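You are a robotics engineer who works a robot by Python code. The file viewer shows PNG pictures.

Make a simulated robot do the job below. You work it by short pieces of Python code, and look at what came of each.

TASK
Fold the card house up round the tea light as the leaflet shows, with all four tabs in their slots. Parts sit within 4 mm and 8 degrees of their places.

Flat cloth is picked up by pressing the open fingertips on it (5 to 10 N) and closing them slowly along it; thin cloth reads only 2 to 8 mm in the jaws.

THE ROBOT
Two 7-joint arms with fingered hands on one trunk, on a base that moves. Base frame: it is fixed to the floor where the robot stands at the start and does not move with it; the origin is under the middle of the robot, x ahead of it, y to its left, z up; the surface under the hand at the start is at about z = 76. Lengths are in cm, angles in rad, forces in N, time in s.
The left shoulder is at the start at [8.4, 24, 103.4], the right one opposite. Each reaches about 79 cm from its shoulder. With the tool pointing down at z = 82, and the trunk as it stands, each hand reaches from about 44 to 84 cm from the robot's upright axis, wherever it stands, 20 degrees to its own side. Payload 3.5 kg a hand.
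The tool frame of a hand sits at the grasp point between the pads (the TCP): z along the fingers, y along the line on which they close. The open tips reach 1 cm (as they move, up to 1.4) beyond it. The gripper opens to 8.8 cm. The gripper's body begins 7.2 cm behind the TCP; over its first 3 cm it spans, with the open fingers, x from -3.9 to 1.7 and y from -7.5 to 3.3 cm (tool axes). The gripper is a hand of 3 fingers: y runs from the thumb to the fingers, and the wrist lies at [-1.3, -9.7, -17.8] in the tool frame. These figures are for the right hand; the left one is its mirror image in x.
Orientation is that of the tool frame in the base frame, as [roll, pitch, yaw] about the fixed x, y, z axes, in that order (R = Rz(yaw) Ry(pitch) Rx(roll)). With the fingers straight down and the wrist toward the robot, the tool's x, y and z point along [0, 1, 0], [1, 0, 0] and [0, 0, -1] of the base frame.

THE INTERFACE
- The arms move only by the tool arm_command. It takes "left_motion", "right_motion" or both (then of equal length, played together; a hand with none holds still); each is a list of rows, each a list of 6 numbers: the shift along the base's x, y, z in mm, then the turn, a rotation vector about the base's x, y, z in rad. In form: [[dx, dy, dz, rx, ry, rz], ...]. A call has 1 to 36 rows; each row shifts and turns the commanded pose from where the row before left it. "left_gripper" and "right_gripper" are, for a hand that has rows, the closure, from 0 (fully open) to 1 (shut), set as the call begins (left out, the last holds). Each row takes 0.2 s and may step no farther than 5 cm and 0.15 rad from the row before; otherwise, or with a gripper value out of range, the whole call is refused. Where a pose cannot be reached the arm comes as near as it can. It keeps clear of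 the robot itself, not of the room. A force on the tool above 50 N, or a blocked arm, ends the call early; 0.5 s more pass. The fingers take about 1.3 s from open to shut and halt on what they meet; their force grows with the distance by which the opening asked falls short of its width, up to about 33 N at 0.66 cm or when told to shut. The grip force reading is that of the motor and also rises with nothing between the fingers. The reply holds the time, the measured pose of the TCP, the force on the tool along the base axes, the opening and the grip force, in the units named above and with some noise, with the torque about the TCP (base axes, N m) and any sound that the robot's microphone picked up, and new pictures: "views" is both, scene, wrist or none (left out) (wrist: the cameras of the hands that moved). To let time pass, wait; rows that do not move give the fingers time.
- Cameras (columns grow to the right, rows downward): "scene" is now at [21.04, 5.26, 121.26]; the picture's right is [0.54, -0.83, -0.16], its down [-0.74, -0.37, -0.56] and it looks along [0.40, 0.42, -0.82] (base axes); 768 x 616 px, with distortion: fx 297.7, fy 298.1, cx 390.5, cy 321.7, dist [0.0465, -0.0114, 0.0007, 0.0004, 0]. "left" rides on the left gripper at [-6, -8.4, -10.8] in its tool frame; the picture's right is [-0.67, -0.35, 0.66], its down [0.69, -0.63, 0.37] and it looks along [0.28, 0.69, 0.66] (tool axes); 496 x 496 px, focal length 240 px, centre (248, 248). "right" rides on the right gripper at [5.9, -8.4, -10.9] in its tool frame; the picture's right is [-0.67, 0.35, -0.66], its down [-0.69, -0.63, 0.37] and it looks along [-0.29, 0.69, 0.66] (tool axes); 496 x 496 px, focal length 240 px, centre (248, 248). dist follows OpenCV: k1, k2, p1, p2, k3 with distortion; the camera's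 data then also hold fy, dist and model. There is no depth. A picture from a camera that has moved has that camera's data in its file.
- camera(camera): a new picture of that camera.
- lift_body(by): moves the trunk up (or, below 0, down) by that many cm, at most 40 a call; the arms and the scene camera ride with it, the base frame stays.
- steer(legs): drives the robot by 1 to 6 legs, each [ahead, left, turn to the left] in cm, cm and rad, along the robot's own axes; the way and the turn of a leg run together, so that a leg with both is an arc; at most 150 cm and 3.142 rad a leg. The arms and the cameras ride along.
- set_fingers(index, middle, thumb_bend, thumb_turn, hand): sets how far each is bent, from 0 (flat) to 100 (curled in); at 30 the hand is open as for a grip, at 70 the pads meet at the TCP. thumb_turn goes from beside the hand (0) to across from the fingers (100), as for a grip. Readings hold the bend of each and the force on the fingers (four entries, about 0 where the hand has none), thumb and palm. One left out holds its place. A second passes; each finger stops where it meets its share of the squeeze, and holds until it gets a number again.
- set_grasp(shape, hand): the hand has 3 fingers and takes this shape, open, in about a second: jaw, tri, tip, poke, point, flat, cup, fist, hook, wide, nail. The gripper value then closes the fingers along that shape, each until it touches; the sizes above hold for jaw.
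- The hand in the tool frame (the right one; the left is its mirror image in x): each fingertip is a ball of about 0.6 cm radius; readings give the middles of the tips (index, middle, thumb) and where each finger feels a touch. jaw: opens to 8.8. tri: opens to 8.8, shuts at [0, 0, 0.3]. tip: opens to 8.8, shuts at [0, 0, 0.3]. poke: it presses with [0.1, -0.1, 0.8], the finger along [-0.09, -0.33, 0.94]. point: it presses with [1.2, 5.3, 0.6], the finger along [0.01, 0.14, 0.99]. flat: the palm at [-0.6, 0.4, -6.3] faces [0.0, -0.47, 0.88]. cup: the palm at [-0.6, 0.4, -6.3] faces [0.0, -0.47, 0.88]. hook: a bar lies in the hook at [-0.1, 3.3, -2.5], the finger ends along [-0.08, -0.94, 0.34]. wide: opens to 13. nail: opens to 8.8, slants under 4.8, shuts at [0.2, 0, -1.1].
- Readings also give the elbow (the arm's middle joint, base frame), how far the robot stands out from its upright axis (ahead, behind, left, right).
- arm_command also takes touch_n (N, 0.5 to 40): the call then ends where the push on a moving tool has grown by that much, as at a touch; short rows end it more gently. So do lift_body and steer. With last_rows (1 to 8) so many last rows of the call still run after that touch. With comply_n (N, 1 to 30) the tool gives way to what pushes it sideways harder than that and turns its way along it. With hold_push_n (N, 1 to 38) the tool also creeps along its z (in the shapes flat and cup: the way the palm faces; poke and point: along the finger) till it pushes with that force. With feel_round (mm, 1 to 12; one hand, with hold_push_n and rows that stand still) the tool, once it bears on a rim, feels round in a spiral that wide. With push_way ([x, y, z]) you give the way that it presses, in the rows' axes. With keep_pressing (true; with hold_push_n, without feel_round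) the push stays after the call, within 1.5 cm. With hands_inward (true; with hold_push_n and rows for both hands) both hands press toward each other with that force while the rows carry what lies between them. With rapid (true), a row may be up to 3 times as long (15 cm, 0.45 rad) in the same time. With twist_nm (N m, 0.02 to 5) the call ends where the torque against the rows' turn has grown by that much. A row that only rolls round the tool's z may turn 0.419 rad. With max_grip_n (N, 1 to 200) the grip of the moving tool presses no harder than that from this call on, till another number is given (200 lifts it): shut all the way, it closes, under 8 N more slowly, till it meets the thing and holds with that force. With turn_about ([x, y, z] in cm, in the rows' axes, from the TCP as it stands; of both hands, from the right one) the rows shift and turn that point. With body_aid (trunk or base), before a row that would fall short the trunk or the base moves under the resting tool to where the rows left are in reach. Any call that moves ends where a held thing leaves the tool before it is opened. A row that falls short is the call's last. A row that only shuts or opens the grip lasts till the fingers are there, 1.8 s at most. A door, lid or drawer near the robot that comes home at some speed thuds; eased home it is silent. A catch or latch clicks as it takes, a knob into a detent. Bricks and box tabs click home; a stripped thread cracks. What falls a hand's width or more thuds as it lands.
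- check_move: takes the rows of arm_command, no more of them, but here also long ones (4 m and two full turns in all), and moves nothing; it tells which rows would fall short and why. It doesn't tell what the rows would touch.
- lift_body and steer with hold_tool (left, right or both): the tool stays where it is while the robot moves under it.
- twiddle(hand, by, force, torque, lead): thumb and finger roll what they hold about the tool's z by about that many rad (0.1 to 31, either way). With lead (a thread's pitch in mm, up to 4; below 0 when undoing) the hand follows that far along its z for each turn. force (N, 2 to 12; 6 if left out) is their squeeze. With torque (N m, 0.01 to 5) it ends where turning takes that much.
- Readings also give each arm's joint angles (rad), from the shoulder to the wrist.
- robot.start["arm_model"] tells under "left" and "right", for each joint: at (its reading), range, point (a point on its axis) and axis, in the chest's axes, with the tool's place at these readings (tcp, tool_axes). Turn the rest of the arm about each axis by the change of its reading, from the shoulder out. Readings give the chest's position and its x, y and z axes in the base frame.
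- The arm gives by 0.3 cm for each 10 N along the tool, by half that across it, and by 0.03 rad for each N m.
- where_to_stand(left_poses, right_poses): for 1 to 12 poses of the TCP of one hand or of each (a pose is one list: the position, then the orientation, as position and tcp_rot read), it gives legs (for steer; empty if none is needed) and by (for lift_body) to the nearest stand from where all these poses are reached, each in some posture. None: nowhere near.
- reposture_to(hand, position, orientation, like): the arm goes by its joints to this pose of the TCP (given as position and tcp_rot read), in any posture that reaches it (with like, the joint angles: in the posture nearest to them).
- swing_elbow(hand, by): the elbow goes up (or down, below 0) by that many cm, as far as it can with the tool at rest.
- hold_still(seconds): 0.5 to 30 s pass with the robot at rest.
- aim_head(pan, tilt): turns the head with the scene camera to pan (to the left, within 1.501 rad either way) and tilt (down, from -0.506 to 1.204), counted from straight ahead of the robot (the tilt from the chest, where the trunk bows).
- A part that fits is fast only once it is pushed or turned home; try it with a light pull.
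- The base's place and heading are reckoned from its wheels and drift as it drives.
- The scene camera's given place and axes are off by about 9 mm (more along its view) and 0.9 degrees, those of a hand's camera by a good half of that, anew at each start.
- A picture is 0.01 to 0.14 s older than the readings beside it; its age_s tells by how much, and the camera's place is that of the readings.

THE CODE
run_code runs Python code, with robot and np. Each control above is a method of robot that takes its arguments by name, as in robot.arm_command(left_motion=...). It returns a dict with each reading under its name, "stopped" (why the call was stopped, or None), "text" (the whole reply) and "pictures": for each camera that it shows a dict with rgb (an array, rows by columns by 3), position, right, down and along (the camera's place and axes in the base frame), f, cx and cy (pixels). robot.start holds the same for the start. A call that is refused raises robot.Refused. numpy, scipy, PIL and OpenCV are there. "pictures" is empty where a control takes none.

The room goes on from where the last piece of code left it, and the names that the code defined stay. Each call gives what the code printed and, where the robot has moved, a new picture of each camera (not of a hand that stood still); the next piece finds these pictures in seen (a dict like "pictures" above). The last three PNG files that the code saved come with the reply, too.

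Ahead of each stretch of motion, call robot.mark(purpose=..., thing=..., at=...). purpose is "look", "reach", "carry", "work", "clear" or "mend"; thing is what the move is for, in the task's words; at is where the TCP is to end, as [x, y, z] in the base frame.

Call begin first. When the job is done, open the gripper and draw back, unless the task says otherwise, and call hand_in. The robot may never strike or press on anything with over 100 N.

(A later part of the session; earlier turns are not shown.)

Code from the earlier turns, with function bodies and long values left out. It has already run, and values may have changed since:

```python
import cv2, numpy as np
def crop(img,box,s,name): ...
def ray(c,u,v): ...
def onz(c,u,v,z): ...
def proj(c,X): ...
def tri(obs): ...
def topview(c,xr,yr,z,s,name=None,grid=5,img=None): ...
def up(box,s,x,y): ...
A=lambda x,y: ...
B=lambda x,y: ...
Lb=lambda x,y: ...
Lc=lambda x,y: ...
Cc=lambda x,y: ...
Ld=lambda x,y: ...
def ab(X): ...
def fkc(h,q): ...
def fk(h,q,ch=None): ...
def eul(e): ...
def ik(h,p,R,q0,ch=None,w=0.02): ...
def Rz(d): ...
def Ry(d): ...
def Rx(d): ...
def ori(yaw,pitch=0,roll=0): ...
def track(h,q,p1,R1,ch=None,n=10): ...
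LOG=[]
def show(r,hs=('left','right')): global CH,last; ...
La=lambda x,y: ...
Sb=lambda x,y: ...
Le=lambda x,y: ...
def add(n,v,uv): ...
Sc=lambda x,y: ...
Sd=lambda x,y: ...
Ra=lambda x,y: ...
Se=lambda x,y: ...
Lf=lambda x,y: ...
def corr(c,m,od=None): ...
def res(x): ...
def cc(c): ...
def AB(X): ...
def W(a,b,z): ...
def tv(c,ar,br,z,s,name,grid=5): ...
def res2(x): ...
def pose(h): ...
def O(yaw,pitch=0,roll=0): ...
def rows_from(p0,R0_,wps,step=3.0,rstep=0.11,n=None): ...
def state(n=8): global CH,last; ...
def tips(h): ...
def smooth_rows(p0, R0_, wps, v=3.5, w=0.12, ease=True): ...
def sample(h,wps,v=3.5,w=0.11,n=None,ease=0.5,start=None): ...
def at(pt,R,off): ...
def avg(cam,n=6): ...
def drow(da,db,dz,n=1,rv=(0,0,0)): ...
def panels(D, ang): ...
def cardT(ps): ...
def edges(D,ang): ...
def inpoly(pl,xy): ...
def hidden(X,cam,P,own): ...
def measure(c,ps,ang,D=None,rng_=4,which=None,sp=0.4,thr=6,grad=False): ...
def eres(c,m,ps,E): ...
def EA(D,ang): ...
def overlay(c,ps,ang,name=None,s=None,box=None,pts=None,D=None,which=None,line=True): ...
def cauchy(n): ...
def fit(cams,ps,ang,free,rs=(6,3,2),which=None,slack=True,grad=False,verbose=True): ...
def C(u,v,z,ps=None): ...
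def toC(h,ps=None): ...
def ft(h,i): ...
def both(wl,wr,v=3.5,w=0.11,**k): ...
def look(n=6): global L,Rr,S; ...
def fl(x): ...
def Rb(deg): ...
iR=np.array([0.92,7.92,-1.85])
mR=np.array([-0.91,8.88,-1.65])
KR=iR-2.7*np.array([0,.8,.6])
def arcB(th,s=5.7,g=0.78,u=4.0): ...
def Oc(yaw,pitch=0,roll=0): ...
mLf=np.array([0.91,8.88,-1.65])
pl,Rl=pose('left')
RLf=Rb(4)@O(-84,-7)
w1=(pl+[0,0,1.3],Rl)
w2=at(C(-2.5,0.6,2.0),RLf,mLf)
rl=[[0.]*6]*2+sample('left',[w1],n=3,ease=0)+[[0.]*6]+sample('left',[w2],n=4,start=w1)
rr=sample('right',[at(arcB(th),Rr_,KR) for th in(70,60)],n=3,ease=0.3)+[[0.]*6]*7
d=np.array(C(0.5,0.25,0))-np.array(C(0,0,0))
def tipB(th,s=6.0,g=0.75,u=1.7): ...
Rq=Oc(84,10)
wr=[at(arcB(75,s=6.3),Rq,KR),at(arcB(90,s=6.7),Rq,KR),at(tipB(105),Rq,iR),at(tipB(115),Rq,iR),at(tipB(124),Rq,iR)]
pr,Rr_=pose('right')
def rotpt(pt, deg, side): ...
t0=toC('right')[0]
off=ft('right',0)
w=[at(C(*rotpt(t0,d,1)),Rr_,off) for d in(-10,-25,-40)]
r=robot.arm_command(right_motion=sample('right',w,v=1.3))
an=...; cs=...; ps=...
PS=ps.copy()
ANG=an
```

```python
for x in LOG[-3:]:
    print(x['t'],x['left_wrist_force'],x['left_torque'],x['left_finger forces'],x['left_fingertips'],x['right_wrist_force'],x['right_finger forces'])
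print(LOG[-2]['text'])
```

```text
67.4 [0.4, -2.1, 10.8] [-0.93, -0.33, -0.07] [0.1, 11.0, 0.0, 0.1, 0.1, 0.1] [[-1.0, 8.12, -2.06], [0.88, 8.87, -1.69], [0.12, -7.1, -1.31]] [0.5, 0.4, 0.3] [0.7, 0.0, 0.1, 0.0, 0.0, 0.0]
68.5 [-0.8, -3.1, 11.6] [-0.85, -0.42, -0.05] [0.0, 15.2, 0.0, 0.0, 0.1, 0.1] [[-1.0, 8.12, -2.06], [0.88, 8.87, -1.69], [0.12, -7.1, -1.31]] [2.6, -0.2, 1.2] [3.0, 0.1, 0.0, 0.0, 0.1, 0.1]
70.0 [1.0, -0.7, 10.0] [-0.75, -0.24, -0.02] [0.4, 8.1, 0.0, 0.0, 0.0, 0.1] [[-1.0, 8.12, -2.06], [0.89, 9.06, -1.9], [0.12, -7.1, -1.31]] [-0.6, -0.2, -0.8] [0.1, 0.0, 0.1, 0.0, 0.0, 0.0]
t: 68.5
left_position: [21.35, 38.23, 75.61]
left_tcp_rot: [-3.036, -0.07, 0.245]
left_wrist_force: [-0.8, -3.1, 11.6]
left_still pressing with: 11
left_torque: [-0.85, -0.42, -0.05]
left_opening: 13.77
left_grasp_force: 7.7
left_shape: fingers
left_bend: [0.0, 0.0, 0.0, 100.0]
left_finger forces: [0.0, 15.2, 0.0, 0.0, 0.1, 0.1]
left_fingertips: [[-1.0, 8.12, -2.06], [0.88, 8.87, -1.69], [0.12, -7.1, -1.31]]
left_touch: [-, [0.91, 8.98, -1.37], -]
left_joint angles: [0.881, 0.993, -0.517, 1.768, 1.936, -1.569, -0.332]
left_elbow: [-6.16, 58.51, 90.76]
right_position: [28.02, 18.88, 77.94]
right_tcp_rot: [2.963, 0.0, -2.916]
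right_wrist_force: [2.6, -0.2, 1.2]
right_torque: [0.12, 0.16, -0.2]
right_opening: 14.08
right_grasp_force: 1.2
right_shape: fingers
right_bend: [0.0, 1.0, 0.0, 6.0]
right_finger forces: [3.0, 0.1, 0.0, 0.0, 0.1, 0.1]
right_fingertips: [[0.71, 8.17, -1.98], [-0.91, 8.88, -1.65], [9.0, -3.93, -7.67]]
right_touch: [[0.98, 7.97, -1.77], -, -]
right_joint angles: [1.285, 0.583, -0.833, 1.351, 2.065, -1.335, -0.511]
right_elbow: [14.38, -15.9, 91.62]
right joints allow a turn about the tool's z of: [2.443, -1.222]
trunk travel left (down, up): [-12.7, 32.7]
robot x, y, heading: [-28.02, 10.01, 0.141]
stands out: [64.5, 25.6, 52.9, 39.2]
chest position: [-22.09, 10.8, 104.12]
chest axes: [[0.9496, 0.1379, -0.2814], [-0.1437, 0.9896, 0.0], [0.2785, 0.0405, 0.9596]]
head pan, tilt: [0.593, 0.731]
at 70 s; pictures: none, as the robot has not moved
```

```python
pl,Rl=pose('left');d=np.array(C(-1.45,-0.1,0))-np.array(C(0,0,0))
robot.mark(purpose='reach',thing='card house floor',at=fl(pl+W(*d)))
r=robot.arm_command(left_motion=drow(0,0,1.2,2)+[[0.]*6]+drow(d[0],d[1],0,2)+drow(0,0,-0.55,2))
r=robot.arm_command(left_motion=[[0.]*6]*5,hold_push_n=11,push_way=[0,0,-1],keep_pressing=True);show(r,('left',));print(toC('left'),r['left_touch'] if 'left_touch' in r else None)
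look();ps,an,cs=fit([S,L,Rr],PS,ANG,[0,1,2,3,4,6,7],rs=(8,4,2));PS=ps.copy();PS[2]=76.15;PS[4]=0
print(toC('left'))
pr,Rr_=pose('right');Rq=Oc(84,10)
w=[at(C(*rotpt(t0,d,1)),Rq,off) for d in(-20,-5,7.5)]
robot.mark(purpose='work',thing='back gable',at=fl(w[-1][0]))
r=robot.arm_command(right_motion=sample('right',w,v=1.1,ease=0.7));show(r);look()
ps,an,cs=fit([S,L,Rr],PS,[0,127,0,0,0,0],[0,1,2,3,4,6,7],rs=(6,3,2));print(toC('right'))
```

```text
t 73.4 stopped None
left [20.75, 39.73, 75.51] [-3.029, -0.065, 0.252] F [0.1, 1.0, 10.3] T [-0.82, -0.08, 0.03] open 13.7 bend [0.0, 0.0, 0.0, 100.0] ff [9.5, 0.2, 0.1, 0.0, 0.0, 0.0] 
   q [0.855, 1.028, -0.503, 1.772, 1.955, -1.562, -0.353] elb [-7.04, 59.63, 91.18]
[[ -4.67  -1.14   0.36]
 [ -3.2    0.56   0.72]
 [-19.7    1.     1.46]] [[-1.01, 8.08, -1.68], None, None]
pose [28.1  23.93 76.22  9.96  0.35  0.  ] ang [ 0.5 85.7  0.   0.   0.   0. ] n [292, 296, 174] med 0.32 slack 0.16
[[ -4.26  -1.14   0.36]
 [ -2.8    0.57   0.72]
 [-19.3    0.92   1.46]]
t 75.1 stopped None
left [20.71, 39.61, 75.77] [-3.038, -0.069, 0.256] F [0.9, -2.7, 10.6] T [-0.91, -0.29, 0.01] open 14.18 bend [0.0, 0.0, 0.0, 100.0] ff [0.0, 10.7, 0.0, 0.1, 0.0, 0.0] 
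   q [0.85, 1.028, -0.497, 1.777, 1.951, -1.555, -0.354] elb [-7.37, 59.22, 90.68]
right [28.04, 19.27, 78.07] [2.967, -0.005, -2.925] F [1.2, 0.4, -0.1] T [0.0, 0.05, -0.08] open 13.93 bend [0.0, 1.0, 0.0, 6.0] ff [0.5, 0.0, 0.0, 0.0, 0.0, 0.0] 
   q [1.286, 0.574, -0.827, 1.349, 2.053, -1.337, -0.496] elb [14.77, -15.77, 91.85]
pose [28.01 23.89 76.24  9.97  0.28  0.  ] ang [  0.5 125.9   0.    0.    0.    0. ] n [258, 254, 157] med 0.34 slack 0.18
[[ 1.78  0.77  5.26]
 [ 1.    2.7   5.08]
 [13.54 -8.58  8.84]]
at 75 s; pictures: scene, right, left
```

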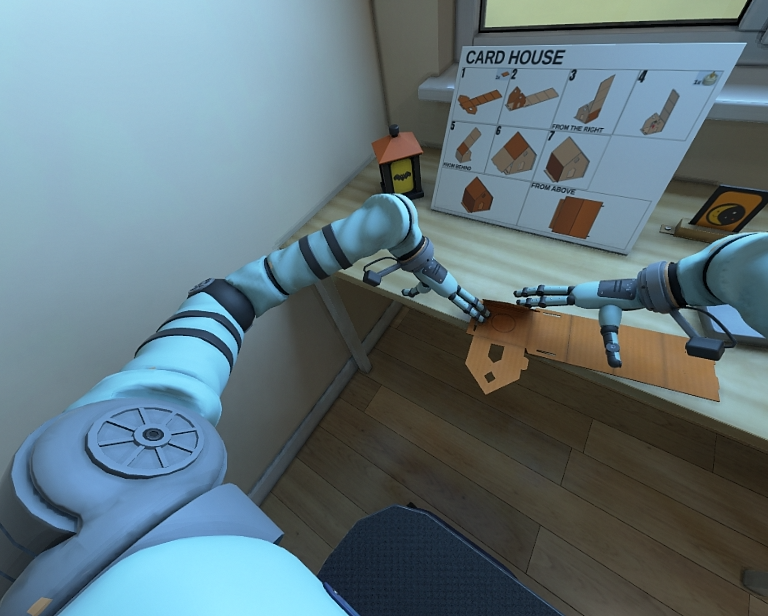

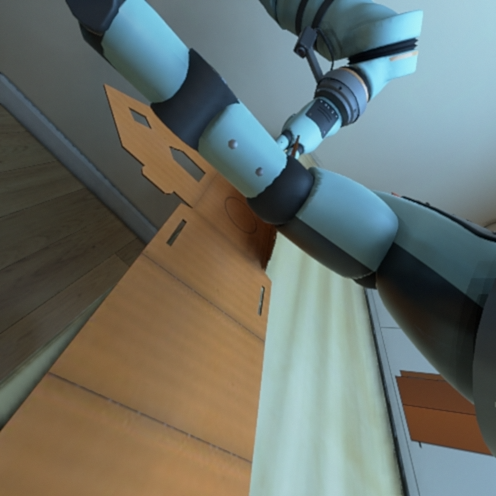

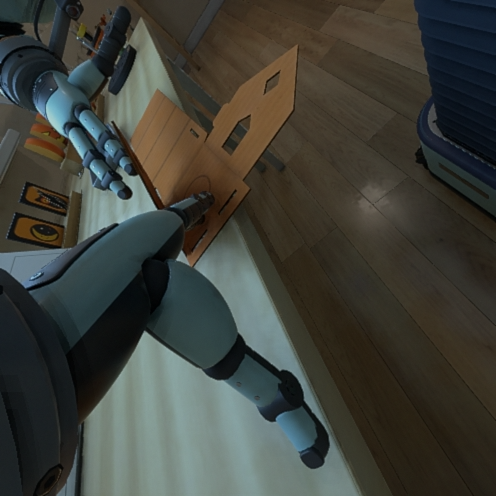

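```python
PS=ps.copy();PS[2]=76.15;PS[4]=0
pr,Rr_=pose('right');off=ft('right',0);t1=toC('right')[0]
w=[at(C(*rotpt(t1,3.0,1)),Rr_,off)]
r=robot.arm_command(right_motion=sample('right',w,n=2));show(r,('right',));look()
ps,an,cs=fit([S,L,Rr],PS,[0,129,0,0,0,0],[0,1,2,3,4,6,7],rs=(6,3,2))
w=[at(C(*(np.array(rotpt(t1,d,1))+[du,0,0])),Rr_,off) for d,du in((-12,0),(-27,0.3),(-42,0.8))]
robot.mark(purpose='clear',thing='back gable',at=fl(w[-1][0]))
r=robot.arm_command(right_motion=sample('right',w,v=1.3));show(r);look()
ps,an,cs=fit([S,L,Rr],PS,[0,89,0,0,0,0],[0,1,2,3,4,6,7],rs=(8,4,2))
for c in (S,Rr): fit([c],ps,an,[0,1,3,7],rs=(4,2))
PS=ps.copy();PS[2]=76.15;PS[4]=0;ANG=an
print(toC('left'),toC('right'))
```

```text
t 76.7 stopped None
right [27.8, 19.37, 77.76] [2.967, -0.005, -2.923] F [0.4, -0.2, 0.5] T [0.03, 0.05, -0.05] open 13.92 bend [0.0, 1.0, 0.0, 6.0] ff [0.6, 0.0, 0.0, 0.0, 0.0, 0.0] 
   q [1.278, 0.572, -0.829, 1.354, 2.046, -1.332, -0.497] elb [14.4, -15.69, 91.38]
pose [27.99 24.02 76.22 10.04  0.34  0.  ] ang [  0.5 128.    0.    0.    0.    0. ] n [261, 253, 147] med 0.32 slack 0.2
t 79.0 stopped None
left [20.93, 39.48, 75.56] [-3.04, -0.069, 0.256] F [0.9, -2.4, 13.0] T [-1.06, -0.32, -0.01] open 13.63 bend [1.0, 0.0, 0.0, 100.0] ff [2.2, 10.4, 0.1, 0.0, 0.0, 0.1] 
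   q [0.852, 1.028, -0.499, 1.775, 1.953, -1.555, -0.356] elb [-7.2, 59.71, 91.33]
right [32.38, 19.72, 78.8] [2.968, -0.002, -2.922] F [-0.2, 0.0, 0.7] T [-0.02, 0.02, -0.01] open 13.92 bend [0.0, 1.0, 0.0, 6.0] ff [0.0, 0.1, 0.1, 0.0, 0.0, 0.0] 
   q [1.377, 0.489, -0.796, 1.073, 2.133, -1.426, -0.623] elb [15.59, -12.53, 92.92]
pose [27.98 23.9  76.26  9.96  0.36  0.  ] ang [ 0.4 94.5  0.   0.   0.   0. ] n [291, 293, 176] med 0.3 slack 0.15
pose [28.03 23.99 76.26  9.89  0.36  0.  ] ang [ 0.4 94.9  0.   0.   0.   0. ] n [290] med 0.23 slack 0.12
pose [27.93 23.85 76.26 10.09  0.36  0.  ] ang [ 0.4 94.4  0.   0.   0.   0. ] n [177] med 0.53 slack 0.09
[[ -4.03  -0.97   0.45]
 [ -2.97   0.87   0.36]
 [-19.04   1.1    1.44]] [[ 2.65  5.01  5.93]
 [ 1.92  7.05  5.81]
 [14.5  -4.2   9.54]]
at 79 s; pictures: scene, right, left
```

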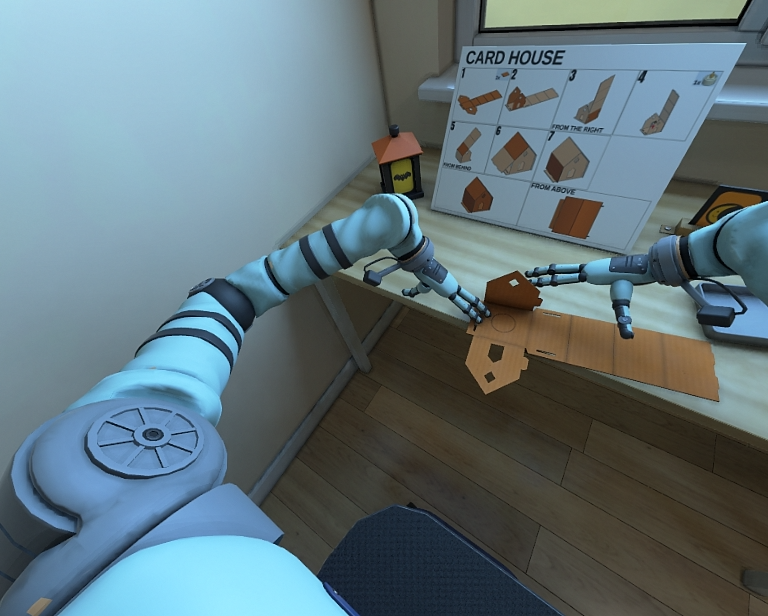

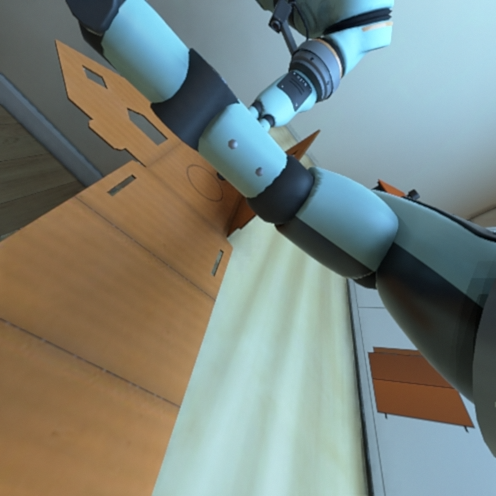

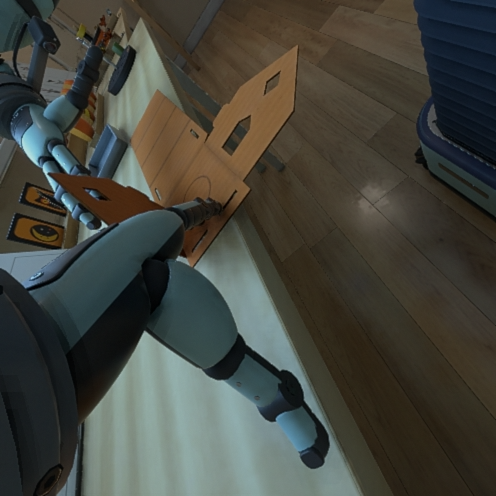

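```python
KM=mR-2.9*np.array([0,.8,.6])
def arcF(th,s=5.7,g=0.8,u=4.1):
    t=np.radians(th);return C(u,-(4+s*np.cos(t)+g*np.sin(t)),s*np.sin(t)-g*np.cos(t)-0.07)
Rq=Oc(78,10)
w=[at(C(7.0,5.6,6.2),Oc(82,10),mR),at(C(8.5,2,6.0),Rq,mR),at(C(8.5,-7,3),Rq,mR),at(C(7.5,-9.6,-1.5),Rq,mR),at(C(5,-9.5,-2.9),Rq,mR),at(arcF(0,g=1.4),Rq,KM)]
rr=sample('right',w,v=2.6);print(len(rr),robot.check_move(right_motion=rr)['text'])
robot.mark(purpose='reach',thing='front gable',at=fl(w[-1][0]))
r=robot.arm_command(right_motion=rr);show(r);look()
ps,an,cs=fit([S,L,Rr],PS,ANG,[0,1,2,3,4,6,7],rs=(8,4,2));PS=ps.copy();PS[2]=76.15;PS[4]=0;ANG=an
print(toC('left'),toC('right'))
overlay(cs[0],ps,an,'a.png',box=(450,250,700,440))
```

```text
15 every row is in reach
right fingertips at the last pose, as now bent (base frame): [[14.1, 22.3, 73.5], [15.9, 23.5, 73.4], [7.6, 8.8, 77.0]]
t 82.5 stopped None
left [20.91, 39.53, 75.61] [-3.038, -0.07, 0.256] F [-1.0, -0.8, 11.9] T [-1.03, -0.31, 0.0] open 13.75 bend [0.0, 0.0, 0.0, 100.0] ff [0.0, 11.8, 0.1, 0.0, 0.0, 0.1] 
   q [0.853, 1.03, -0.499, 1.775, 1.953, -1.555, -0.356] elb [-7.12, 59.38, 90.9]
right [16.02, 14.98, 70.3] [2.969, 0.001, -3.025] F [-0.7, -0.4, -0.3] T [-0.02, -0.02, 0.01] open 13.92 bend [0.0, 1.0, 0.0, 6.0] ff [0.0, 0.3, 0.1, 0.0, 0.0, 0.0] 
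   q [0.915, 0.742, -0.883, 1.899, 1.604, -1.077, -0.234] elb [7.96, -24.42, 85.48]
pose [27.96 23.96 76.27  9.88 -0.25  0.  ] ang [ 3.3 95.3  0.   0.   0.   0. ] n [277, 297, 59] med 0.23 slack 0.07
[[ -4.    -0.97   0.5 ]
 [ -2.96   0.91   0.26]
 [-19.02   1.08   1.5 ]] [[  2.05 -11.22  -2.58]
 [  1.53  -8.94  -2.72]
 [ 12.9  -21.6    1.02]]
a.png (450, 250, 700, 440) 4.4
at 82 s; pictures: scene, right, a.png
```

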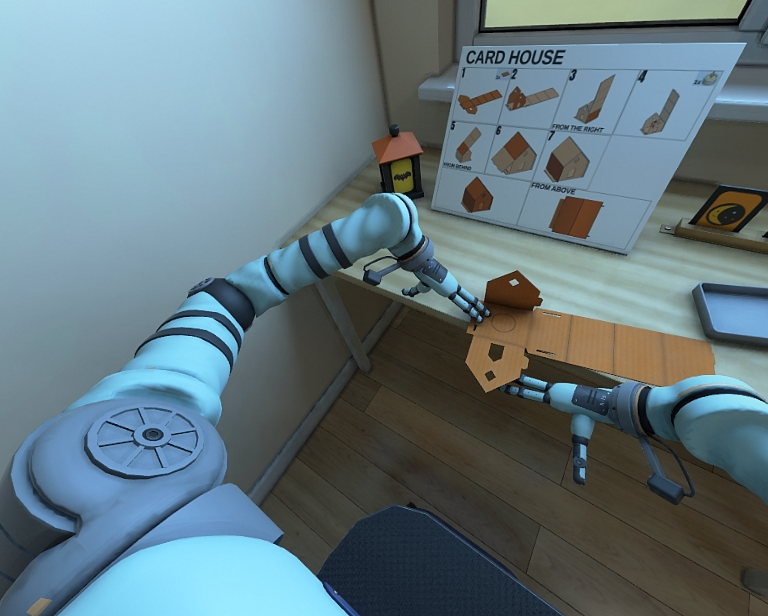

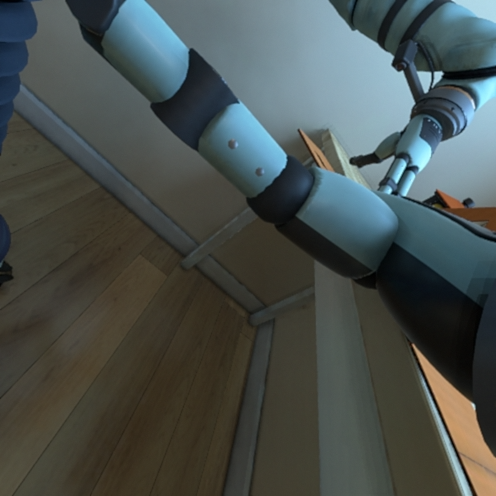

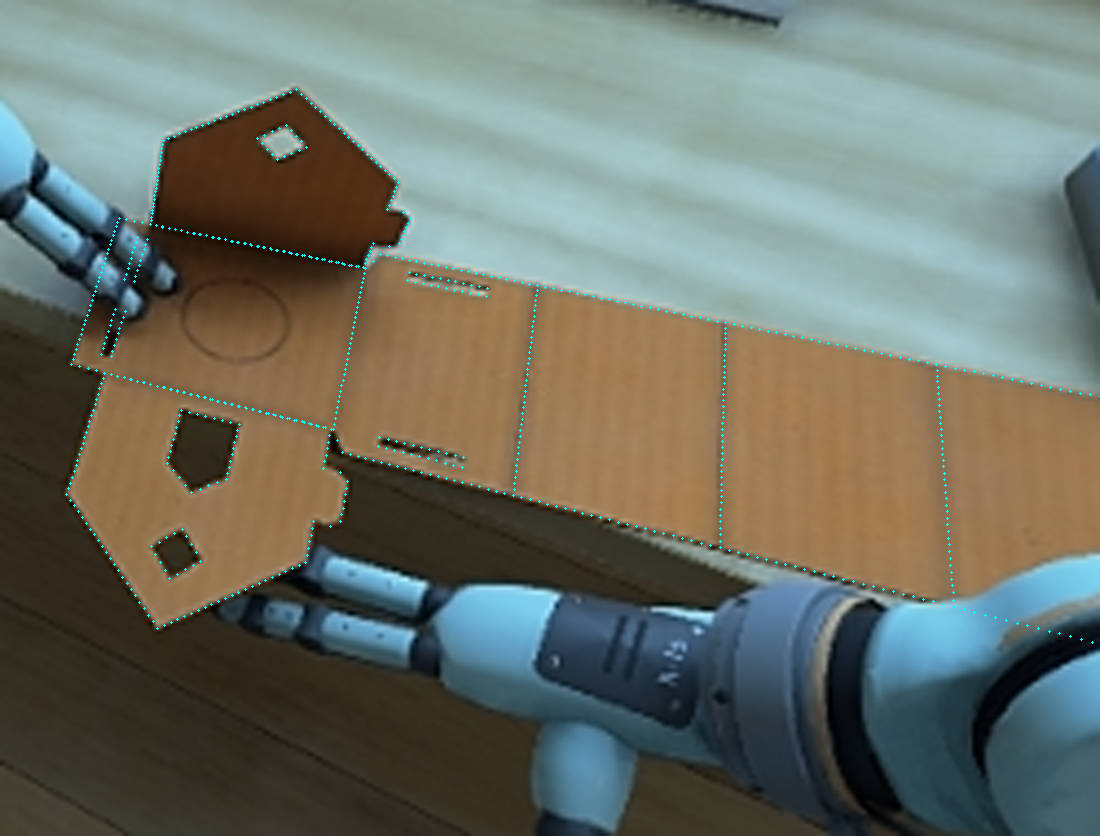

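```python
def tipF(th,s=6.0,g=0.5,u=1.6):
    t=np.radians(th);return C(u,-(4+s*np.cos(t)+g*np.sin(t)),s*np.sin(t)-g*np.cos(t))
Rq=Oc(78,10)
w=[at(arcF(th,s=s,g=g),Rq,KM) for th,s,g in((15,5.7,1.5),(30,5.9,1.4),(45,6.2,1.3),(60,6.6,1.15),(75,7,1.0))]+[at(tipF(th),Rq,mR) for th in(92,107,121)]
rr=sample('right',w,v=1.0,ease=0.4);print(len(rr),robot.check_move(right_motion=rr)['text'])
robot.mark(purpose='work',thing='front gable',at=fl(w[-1][0]))
r=robot.arm_command(right_motion=rr);show(r);look(3)
ps,an,cs=fit([S,L,Rr],PS,[121,95,0,0,0,0],[0,1,2,3,4,6,7],rs=(10,5,2))
print(toC('left',ps),toC('right',ps))
overlay(cs[0],ps,an,'a.png',box=(450,250,650,400));overlay(cs[1],ps,an,'b.png',box=(30,50,330,290))
```

```text
17 every row is in reach
right fingertips at the last pose, as now bent (base frame): [[21.6, 24.7, 81.6], [23.5, 25.9, 81.5], [15.0, 11.2, 85.1]]
t 86.4 stopped None
left [20.92, 39.47, 75.65] [-3.04, -0.07, 0.256] F [1.6, -2.7, 11.6] T [-0.92, -0.35, -0.01] open 13.72 bend [0.0, 0.0, 0.0, 100.0] ff [0.0, 11.3, 0.0, 0.0, 0.0, 0.0] 
   q [0.853, 1.03, -0.499, 1.777, 1.955, -1.553, -0.356] elb [-7.12, 59.38, 90.9]
right [23.34, 17.25, 78.35] [2.961, -0.004, -3.036] F [-1.1, -0.2, -0.3] T [0.04, -0.04, 0.07] open 13.92 bend [0.0, 1.0, 0.0, 6.0] ff [0.1, 0.7, 0.0, 0.0, 0.1, 0.1] 
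   q [1.175, 0.71, -0.833, 1.693, 1.869, -1.204, -0.241] elb [13.08, -20.67, 90.58]
pose [27.86 24.   76.3   9.53 -0.01  0.  ] ang [121.5  94.7   0.    0.    0.    0. ] n [181, 241, 104] med 0.31 slack 0.19
[[ -3.82  -0.87   0.46]
 [ -2.98   1.01   0.14]
 [-18.92   1.04   1.38]] [[  2.31  -3.36   5.39]
 [  1.92  -1.39   5.16]
 [ 13.14 -13.78   8.93]]
a.png (450, 250, 650, 400) 5.5
b.png (30, 50, 330, 290) 3.667
at 86 s; pictures: scene, right, a.png, b.png
```

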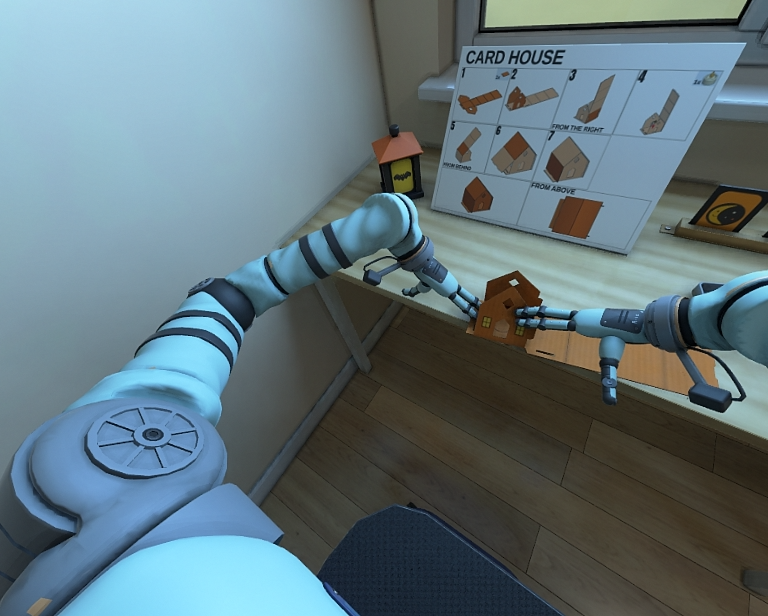

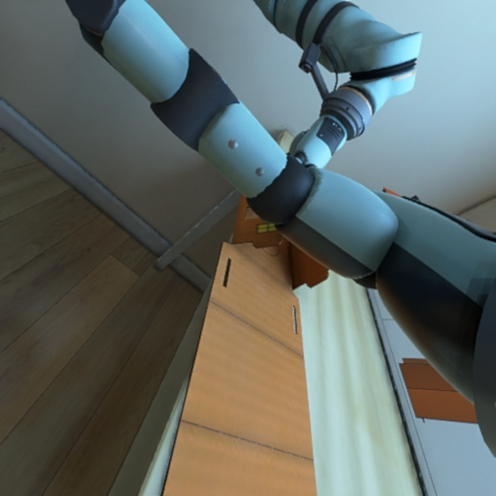

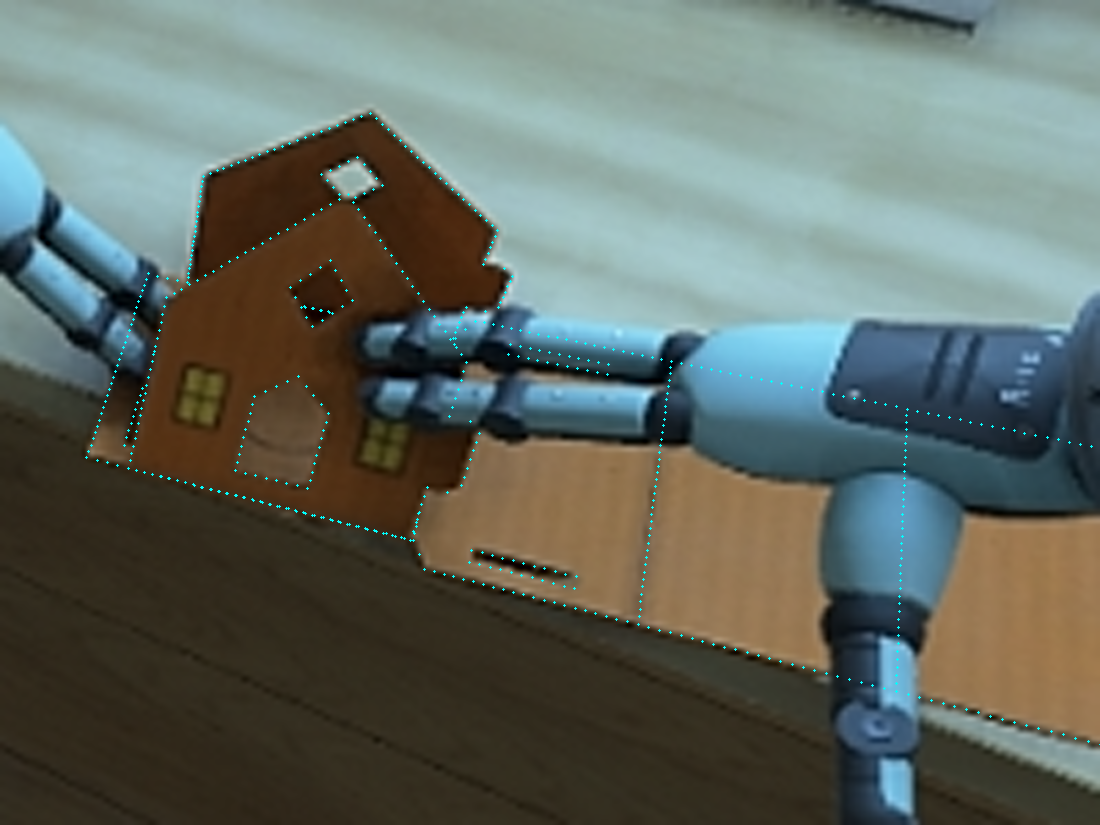

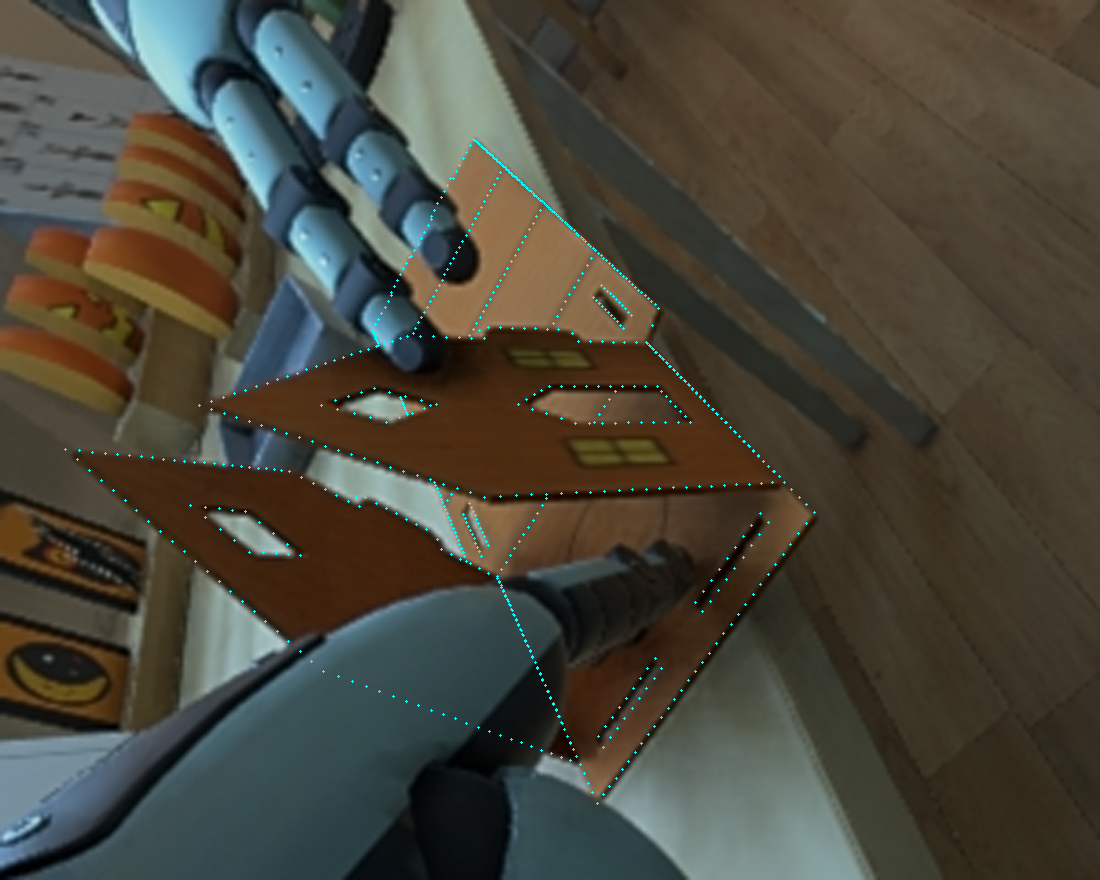

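```python
PS=ps.copy();PS[2]=76.15;PS[4]=0
pr,Rr_=pose('right');off=ft('right',1);t1=toC('right')[1]
w1=at(C(*rotpt(t1,6.3,-1)),Rr_,off)
w=[at(C(*(np.array(rotpt(t1,d,-1))+[du,0,0])),Rr_,off) for d,du in((-10,0),(-25,0.3),(-42,1.0))]
rr=sample('right',[w1],n=2,ease=0)+[[0.]*6]*2+sample('right',w,v=1.3,start=w1)
robot.mark(purpose='work',thing='front gable',at=fl(w[-1][0]))
r=robot.arm_command(right_motion=rr);show(r);look()
ps,an,cs=fit([S,L,Rr],PS,[89,94.7,0,0,0,0],[0,1,2,3,4,6,7],rs=(8,4,2))
for c in (S,L): fit([c],ps,an,[0,1,3,6,7],rs=(4,2))
PS=ps.copy();PS[2]=76.15;PS[4]=0;ANG=an
print(toC('left'),toC('right'))
overlay(cs[0],ps,an,'a.png',box=(450,250,650,400));overlay(cs[1],ps,an,'b.png',box=(30,50,330,290))
```

```text
t 88.7 stopped None
left [20.78, 39.61, 75.64] [-3.036, -0.07, 0.256] F [-0.3, -0.3, 11.0] T [-0.85, -0.34, 0.0] open 13.71 bend [0.0, 0.0, 0.0, 100.0] ff [0.0, 10.2, 0.0, 0.0, 0.0, 0.0] 
   q [0.853, 1.031, -0.501, 1.778, 1.955, -1.555, -0.353] elb [-7.12, 59.38, 90.9]
right [19.79, 14.95, 78.72] [2.961, -0.002, -3.038] F [-0.4, -0.4, 0.2] T [0.02, 0.01, 0.03] open 13.92 bend [0.0, 0.0, 0.0, 6.0] ff [0.1, 0.0, 0.0, 0.0, 0.0, 0.0] 
   q [1.107, 0.812, -0.826, 1.892, 1.819, -1.175, -0.147] elb [11.54, -23.89, 90.87]
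pose [27.87 24.01 76.28  9.42  0.07  0.  ] ang [84.2 95.1  0.   0.   0.   0. ] n [189, 237, 105] med 0.3 slack 0.12
pose [27.82 24.07 76.28  9.1   0.07  0.  ] ang [83.3 95.5  0.   0.   0.   0. ] n [187] med 0.22 slack 0.04
pose [27.81 23.91 76.28  9.33  0.07  0.  ] ang [84.3 95.   0.   0.   0.   0. ] n [239] med 0.22 slack 0.02
[[ -3.98  -1.04   0.67]
 [ -3.01   0.83   0.3 ]
 [-19.08   0.9    1.54]] [[  3.42  -7.45   5.91]
 [  2.98  -5.38   5.84]
 [ 14.25 -17.87   9.43]]
a.png (450, 250, 650, 400) 5.5
b.png (30, 50, 330, 290) 3.667
at 89 s; pictures: scene, right, a.png, b.png
```

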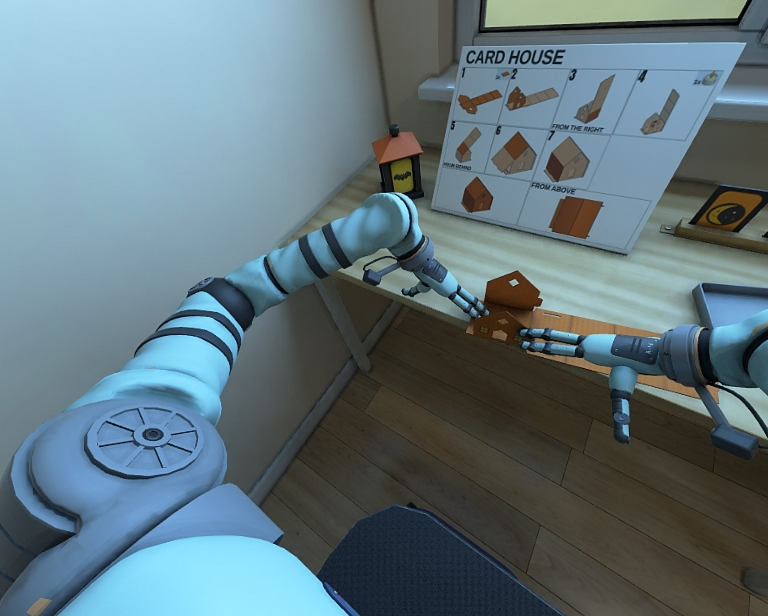

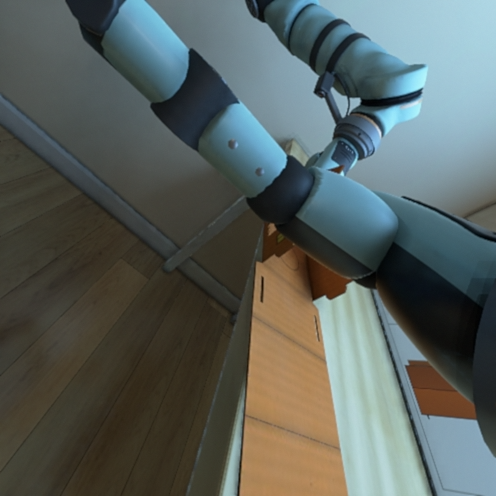

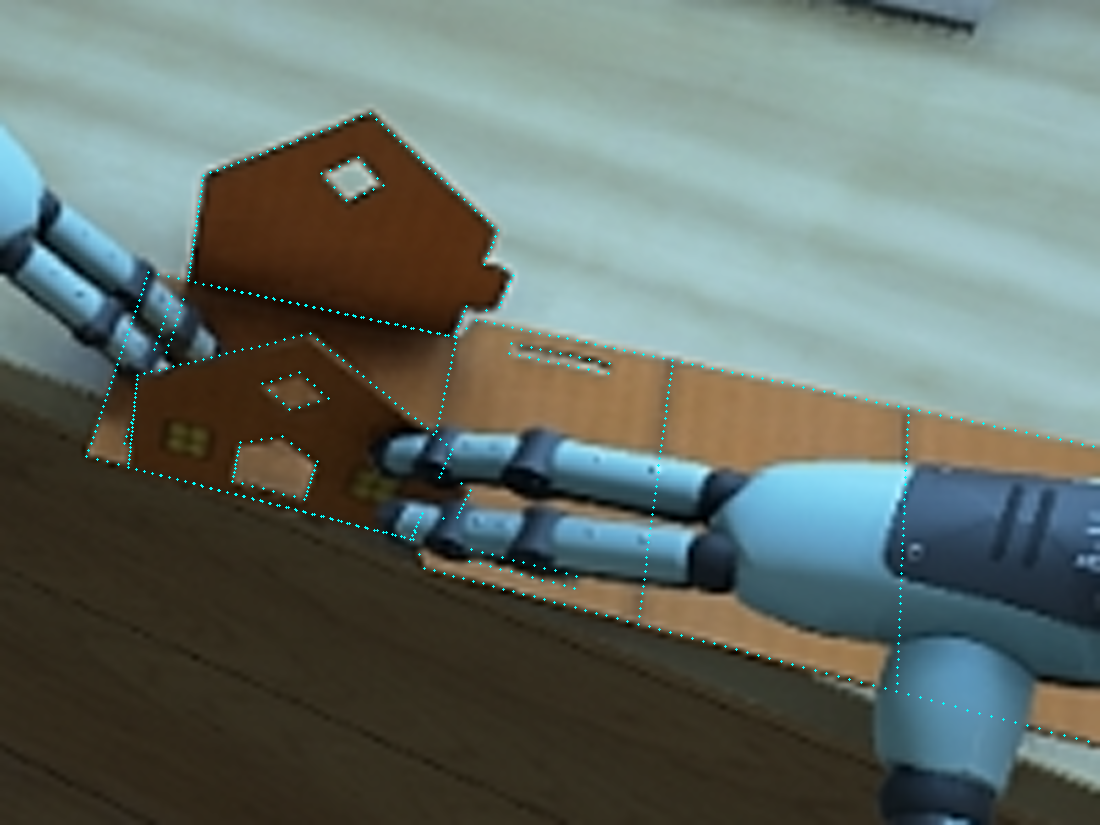

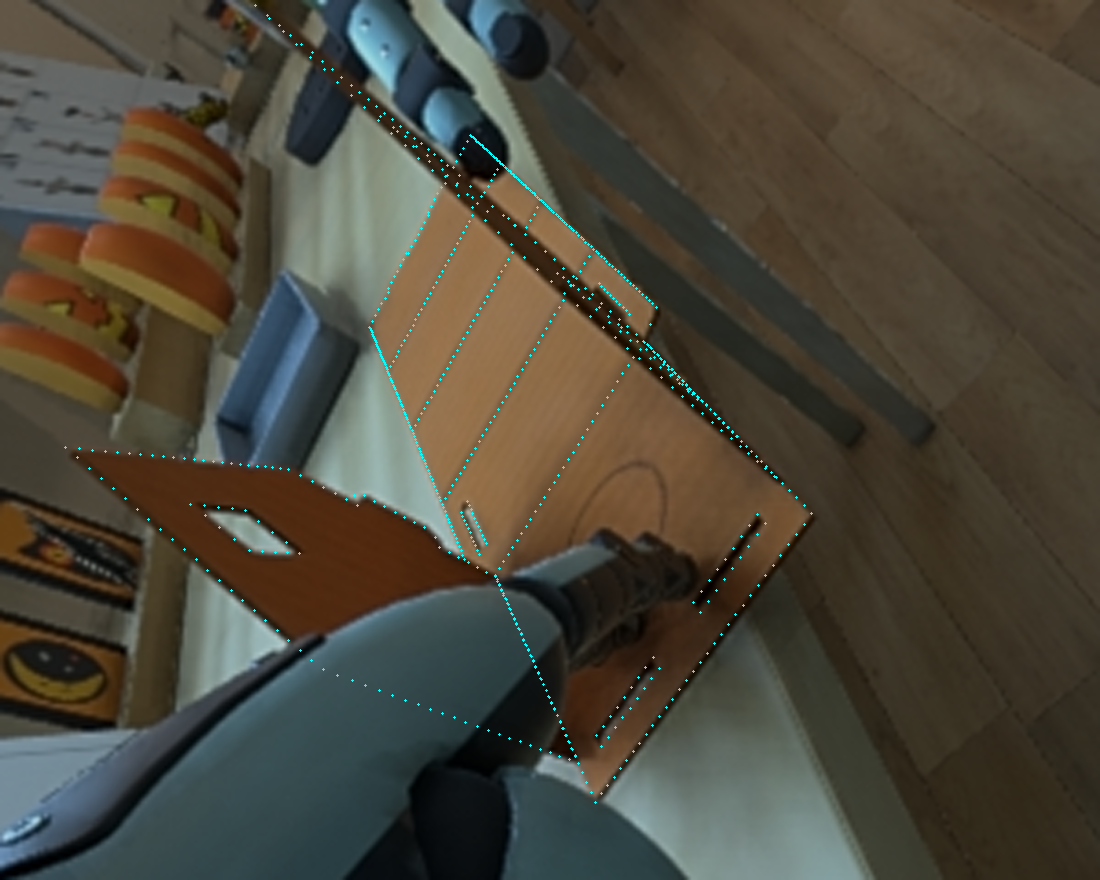

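```python
pr,Rr_=pose('right')
w=[at(C(*rotpt(t1,d,-1)),Rr_,off) for d in(-28,-12,5.3)]
w2=[at(C(*(np.array(rotpt(t1,d,-1))+[du,0,0])),Rr_,off) for d,du in((-10,0),(-25,0.4),(-40,1.5))]
rr=sample('right',w,v=1.3,ease=0.6)+[[0.]*6]*5+sample('right',w2,v=1.3,start=w[-1])
robot.mark(purpose='work',thing='front gable',at=fl(w[-1][0]))
r=robot.arm_command(right_motion=rr);show(r);look()
ps,an,cs=fit([S,L,Rr],PS,[89,95,0,0,0,0],[0,1,2,3,4,6,7],rs=(8,4,2))
for c in (S,L): fit([c],ps,an,[0,1,3,6,7],rs=(4,2))
PS=ps.copy();PS[2]=76.15;PS[4]=0;ANG=an
print(toC('left'),toC('right'))
overlay(cs[1],ps,an,'b.png',box=(30,30,330,290))
```

```text
t 93.1 stopped None
left [20.82, 39.56, 75.65] [-3.04, -0.072, 0.252] F [0.4, -2.1, 11.7] T [-0.99, -0.35, 0.0] open 13.75 bend [0.0, 0.0, 0.0, 100.0] ff [0.1, 11.8, 0.1, 0.1, 0.1, 0.0] 
   q [0.853, 1.03, -0.499, 1.775, 1.957, -1.553, -0.358] elb [-7.12, 59.38, 90.9]
right [19.9, 14.75, 78.7] [2.961, -0.004, -3.038] F [-0.1, -0.5, -0.4] T [0.01, 0.03, 0.01] open 13.92 bend [0.0, 0.0, 0.0, 6.0] ff [0.0, 0.1, 0.1, 0.0, 0.0, 0.0] 
   q [1.093, 0.805, -0.808, 1.885, 1.826, -1.192, -0.155] elb [11.01, -23.99, 90.17]
pose [27.89 23.99 76.28  9.56  0.02  0.  ] ang [89.6 94.9  0.   0.   0.   0. ] n [203, 242, 100] med 0.33 slack 0.18
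pose [27.76 24.02 76.28  9.18  0.02  0.  ] ang [88.9 95.5  0.   0.   0.   0. ] n [202] med 0.2 slack 0.02
pose [27.8  23.94 76.28  9.6   0.02  0.  ] ang [89.9 94.7  0.   0.   0.   0. ] n [243] med 0.23 slack 0.05
[[ -3.95  -1.06   0.71]
 [ -3.07   0.9    0.21]
 [-19.05   0.98   1.53]] [[  3.61  -7.42   5.89]
 [  3.17  -5.35   5.81]
 [ 14.41 -17.87   9.43]]
b.png (30, 30, 330, 290) 3.667
at 93 s; pictures: scene, b.png
```

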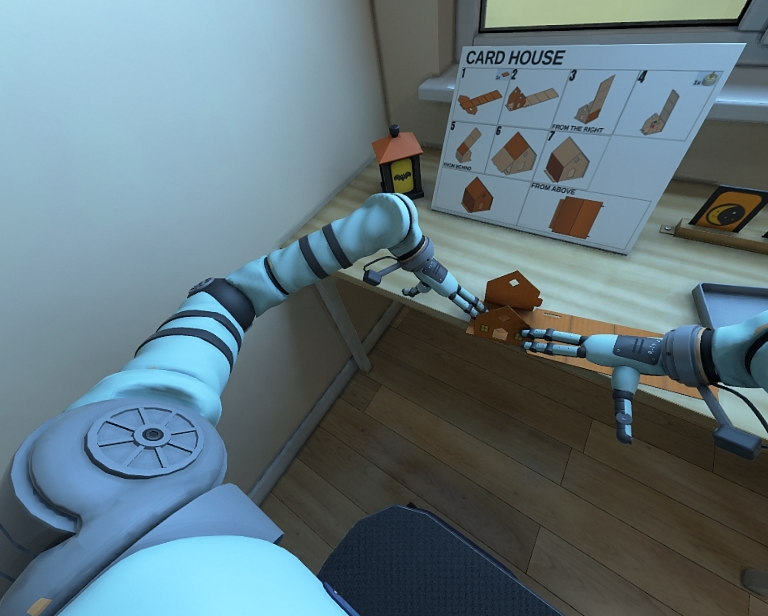

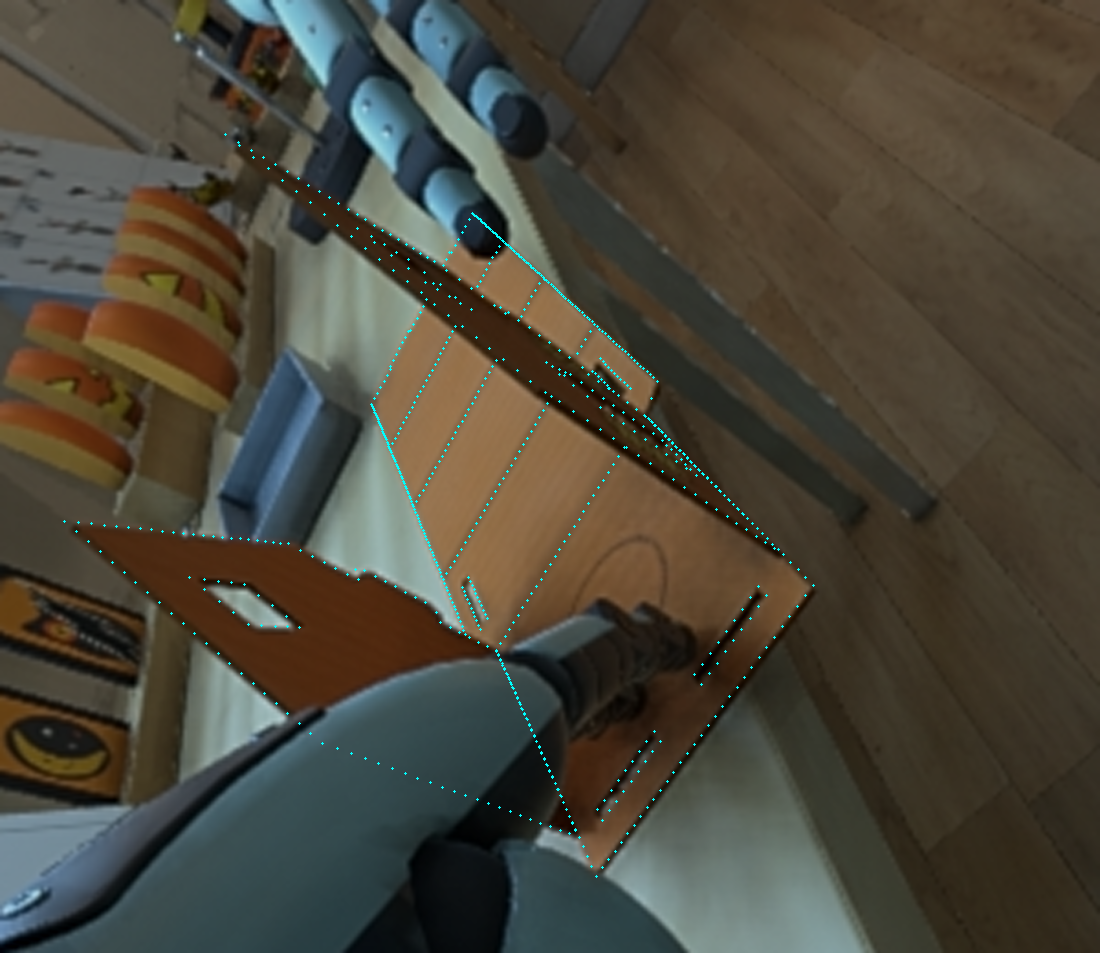

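```python
pr,Rr_=pose('right');Rq=Oc(78,10)
w0=[at(C(6.4,-5.2,5.9),Rq,mR),at(C(6.6,-1.0,5.9),Rq,mR),at(C(3.2,1.3,5.9),Rq,mR),at(tipB(97,g=-0.55,u=2.2),Rq,mR)]
w=[at(tipB(th,g=-0.55,u=2.2),Rq,mR) for th in(84,72,61)]
w2=[at(tipB(th,g=-0.55,u=u),Rq,mR) for th,u in((72,2.2),(86,2.4),(101,3.2))]
rr=sample('right',w0,v=2.0,ease=0.3)+sample('right',w,n=5,start=w0[-1],ease=0.3)+[[0.]*6]*5+sample('right',w2,n=5,start=w[-1])
print(len(rr),robot.check_move(right_motion=rr)['text'])
robot.mark(purpose='work',thing='back gable',at=fl(w[-1][0]))
r=robot.arm_command(right_motion=rr);show(r);look()
ps,an,cs=fit([S,L,Rr],PS,[89.6,91,0,0,0,0],[0,1,2,3,4,6,7],rs=(8,4,2))
for c in (S,L): fit([c],ps,an,[0,1,3,6,7],rs=(4,2))
PS=ps.copy();PS[2]=76.15;PS[4]=0;ANG=an
print(toC('left'),toC('right'))
overlay(cs[1],ps,an,'b.png',box=(30,30,330,290))
```

```text
23 every row is in reach
right fingertips at the last pose, as now bent (base frame): [[25.4, 24.4, 82.2], [27.2, 25.6, 82.1], [18.8, 11.0, 85.7]]
t 98.2 stopped None
left [20.84, 39.48, 75.62] [-3.037, -0.071, 0.253] F [1.8, -4.3, 12.2] T [-1.03, -0.37, -0.09] open 13.76 bend [0.0, 0.0, 0.0, 100.0] ff [0.0, 11.9, 0.0, 0.0, 0.1, 0.0] 
   q [0.853, 1.03, -0.501, 1.777, 1.955, -1.552, -0.358] elb [-7.12, 59.38, 90.9]
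right [27.3, 17.07, 78.83] [2.965, 0.003, -3.039] F [0.6, -1.0, 0.5] T [-0.01, 0.01, 0.02] open 13.92 bend [0.0, 1.0, 0.0, 6.0] ff [0.0, 0.1, 0.0, 0.0, 0.1, 0.0] 
   q [1.223, 0.67, -0.805, 1.525, 1.948, -1.265, -0.342] elb [13.31, -19.06, 91.53]
pose [27.96 23.99 76.22 10.02  0.4   0.  ] ang [90.1 76.8  0.   0.   0.   0. ] n [213, 267, 126] med 0.29 slack 0.19
pose [27.97 24.04 76.22  9.63  0.4   0.  ] ang [89.1 77.9  0.   0.   0.   0. ] n [210] med 0.14 slack 0.06
pose [27.89 23.92 76.22 10.03  0.4   0.  ] ang [90.  76.5  0.   0.   0.   0. ] n [265] med 0.23 slack 0.05
[[ -3.99  -1.02   0.54]
 [ -2.89   0.8    0.29]
 [-18.97   1.05   1.52]] [[  3.67   0.22   5.98]
 [  3.25   2.29   5.92]
 [ 14.36 -10.35   9.51]]
b.png (30, 30, 330, 290) 3.667
at 98 s; pictures: scene, right, b.png
```

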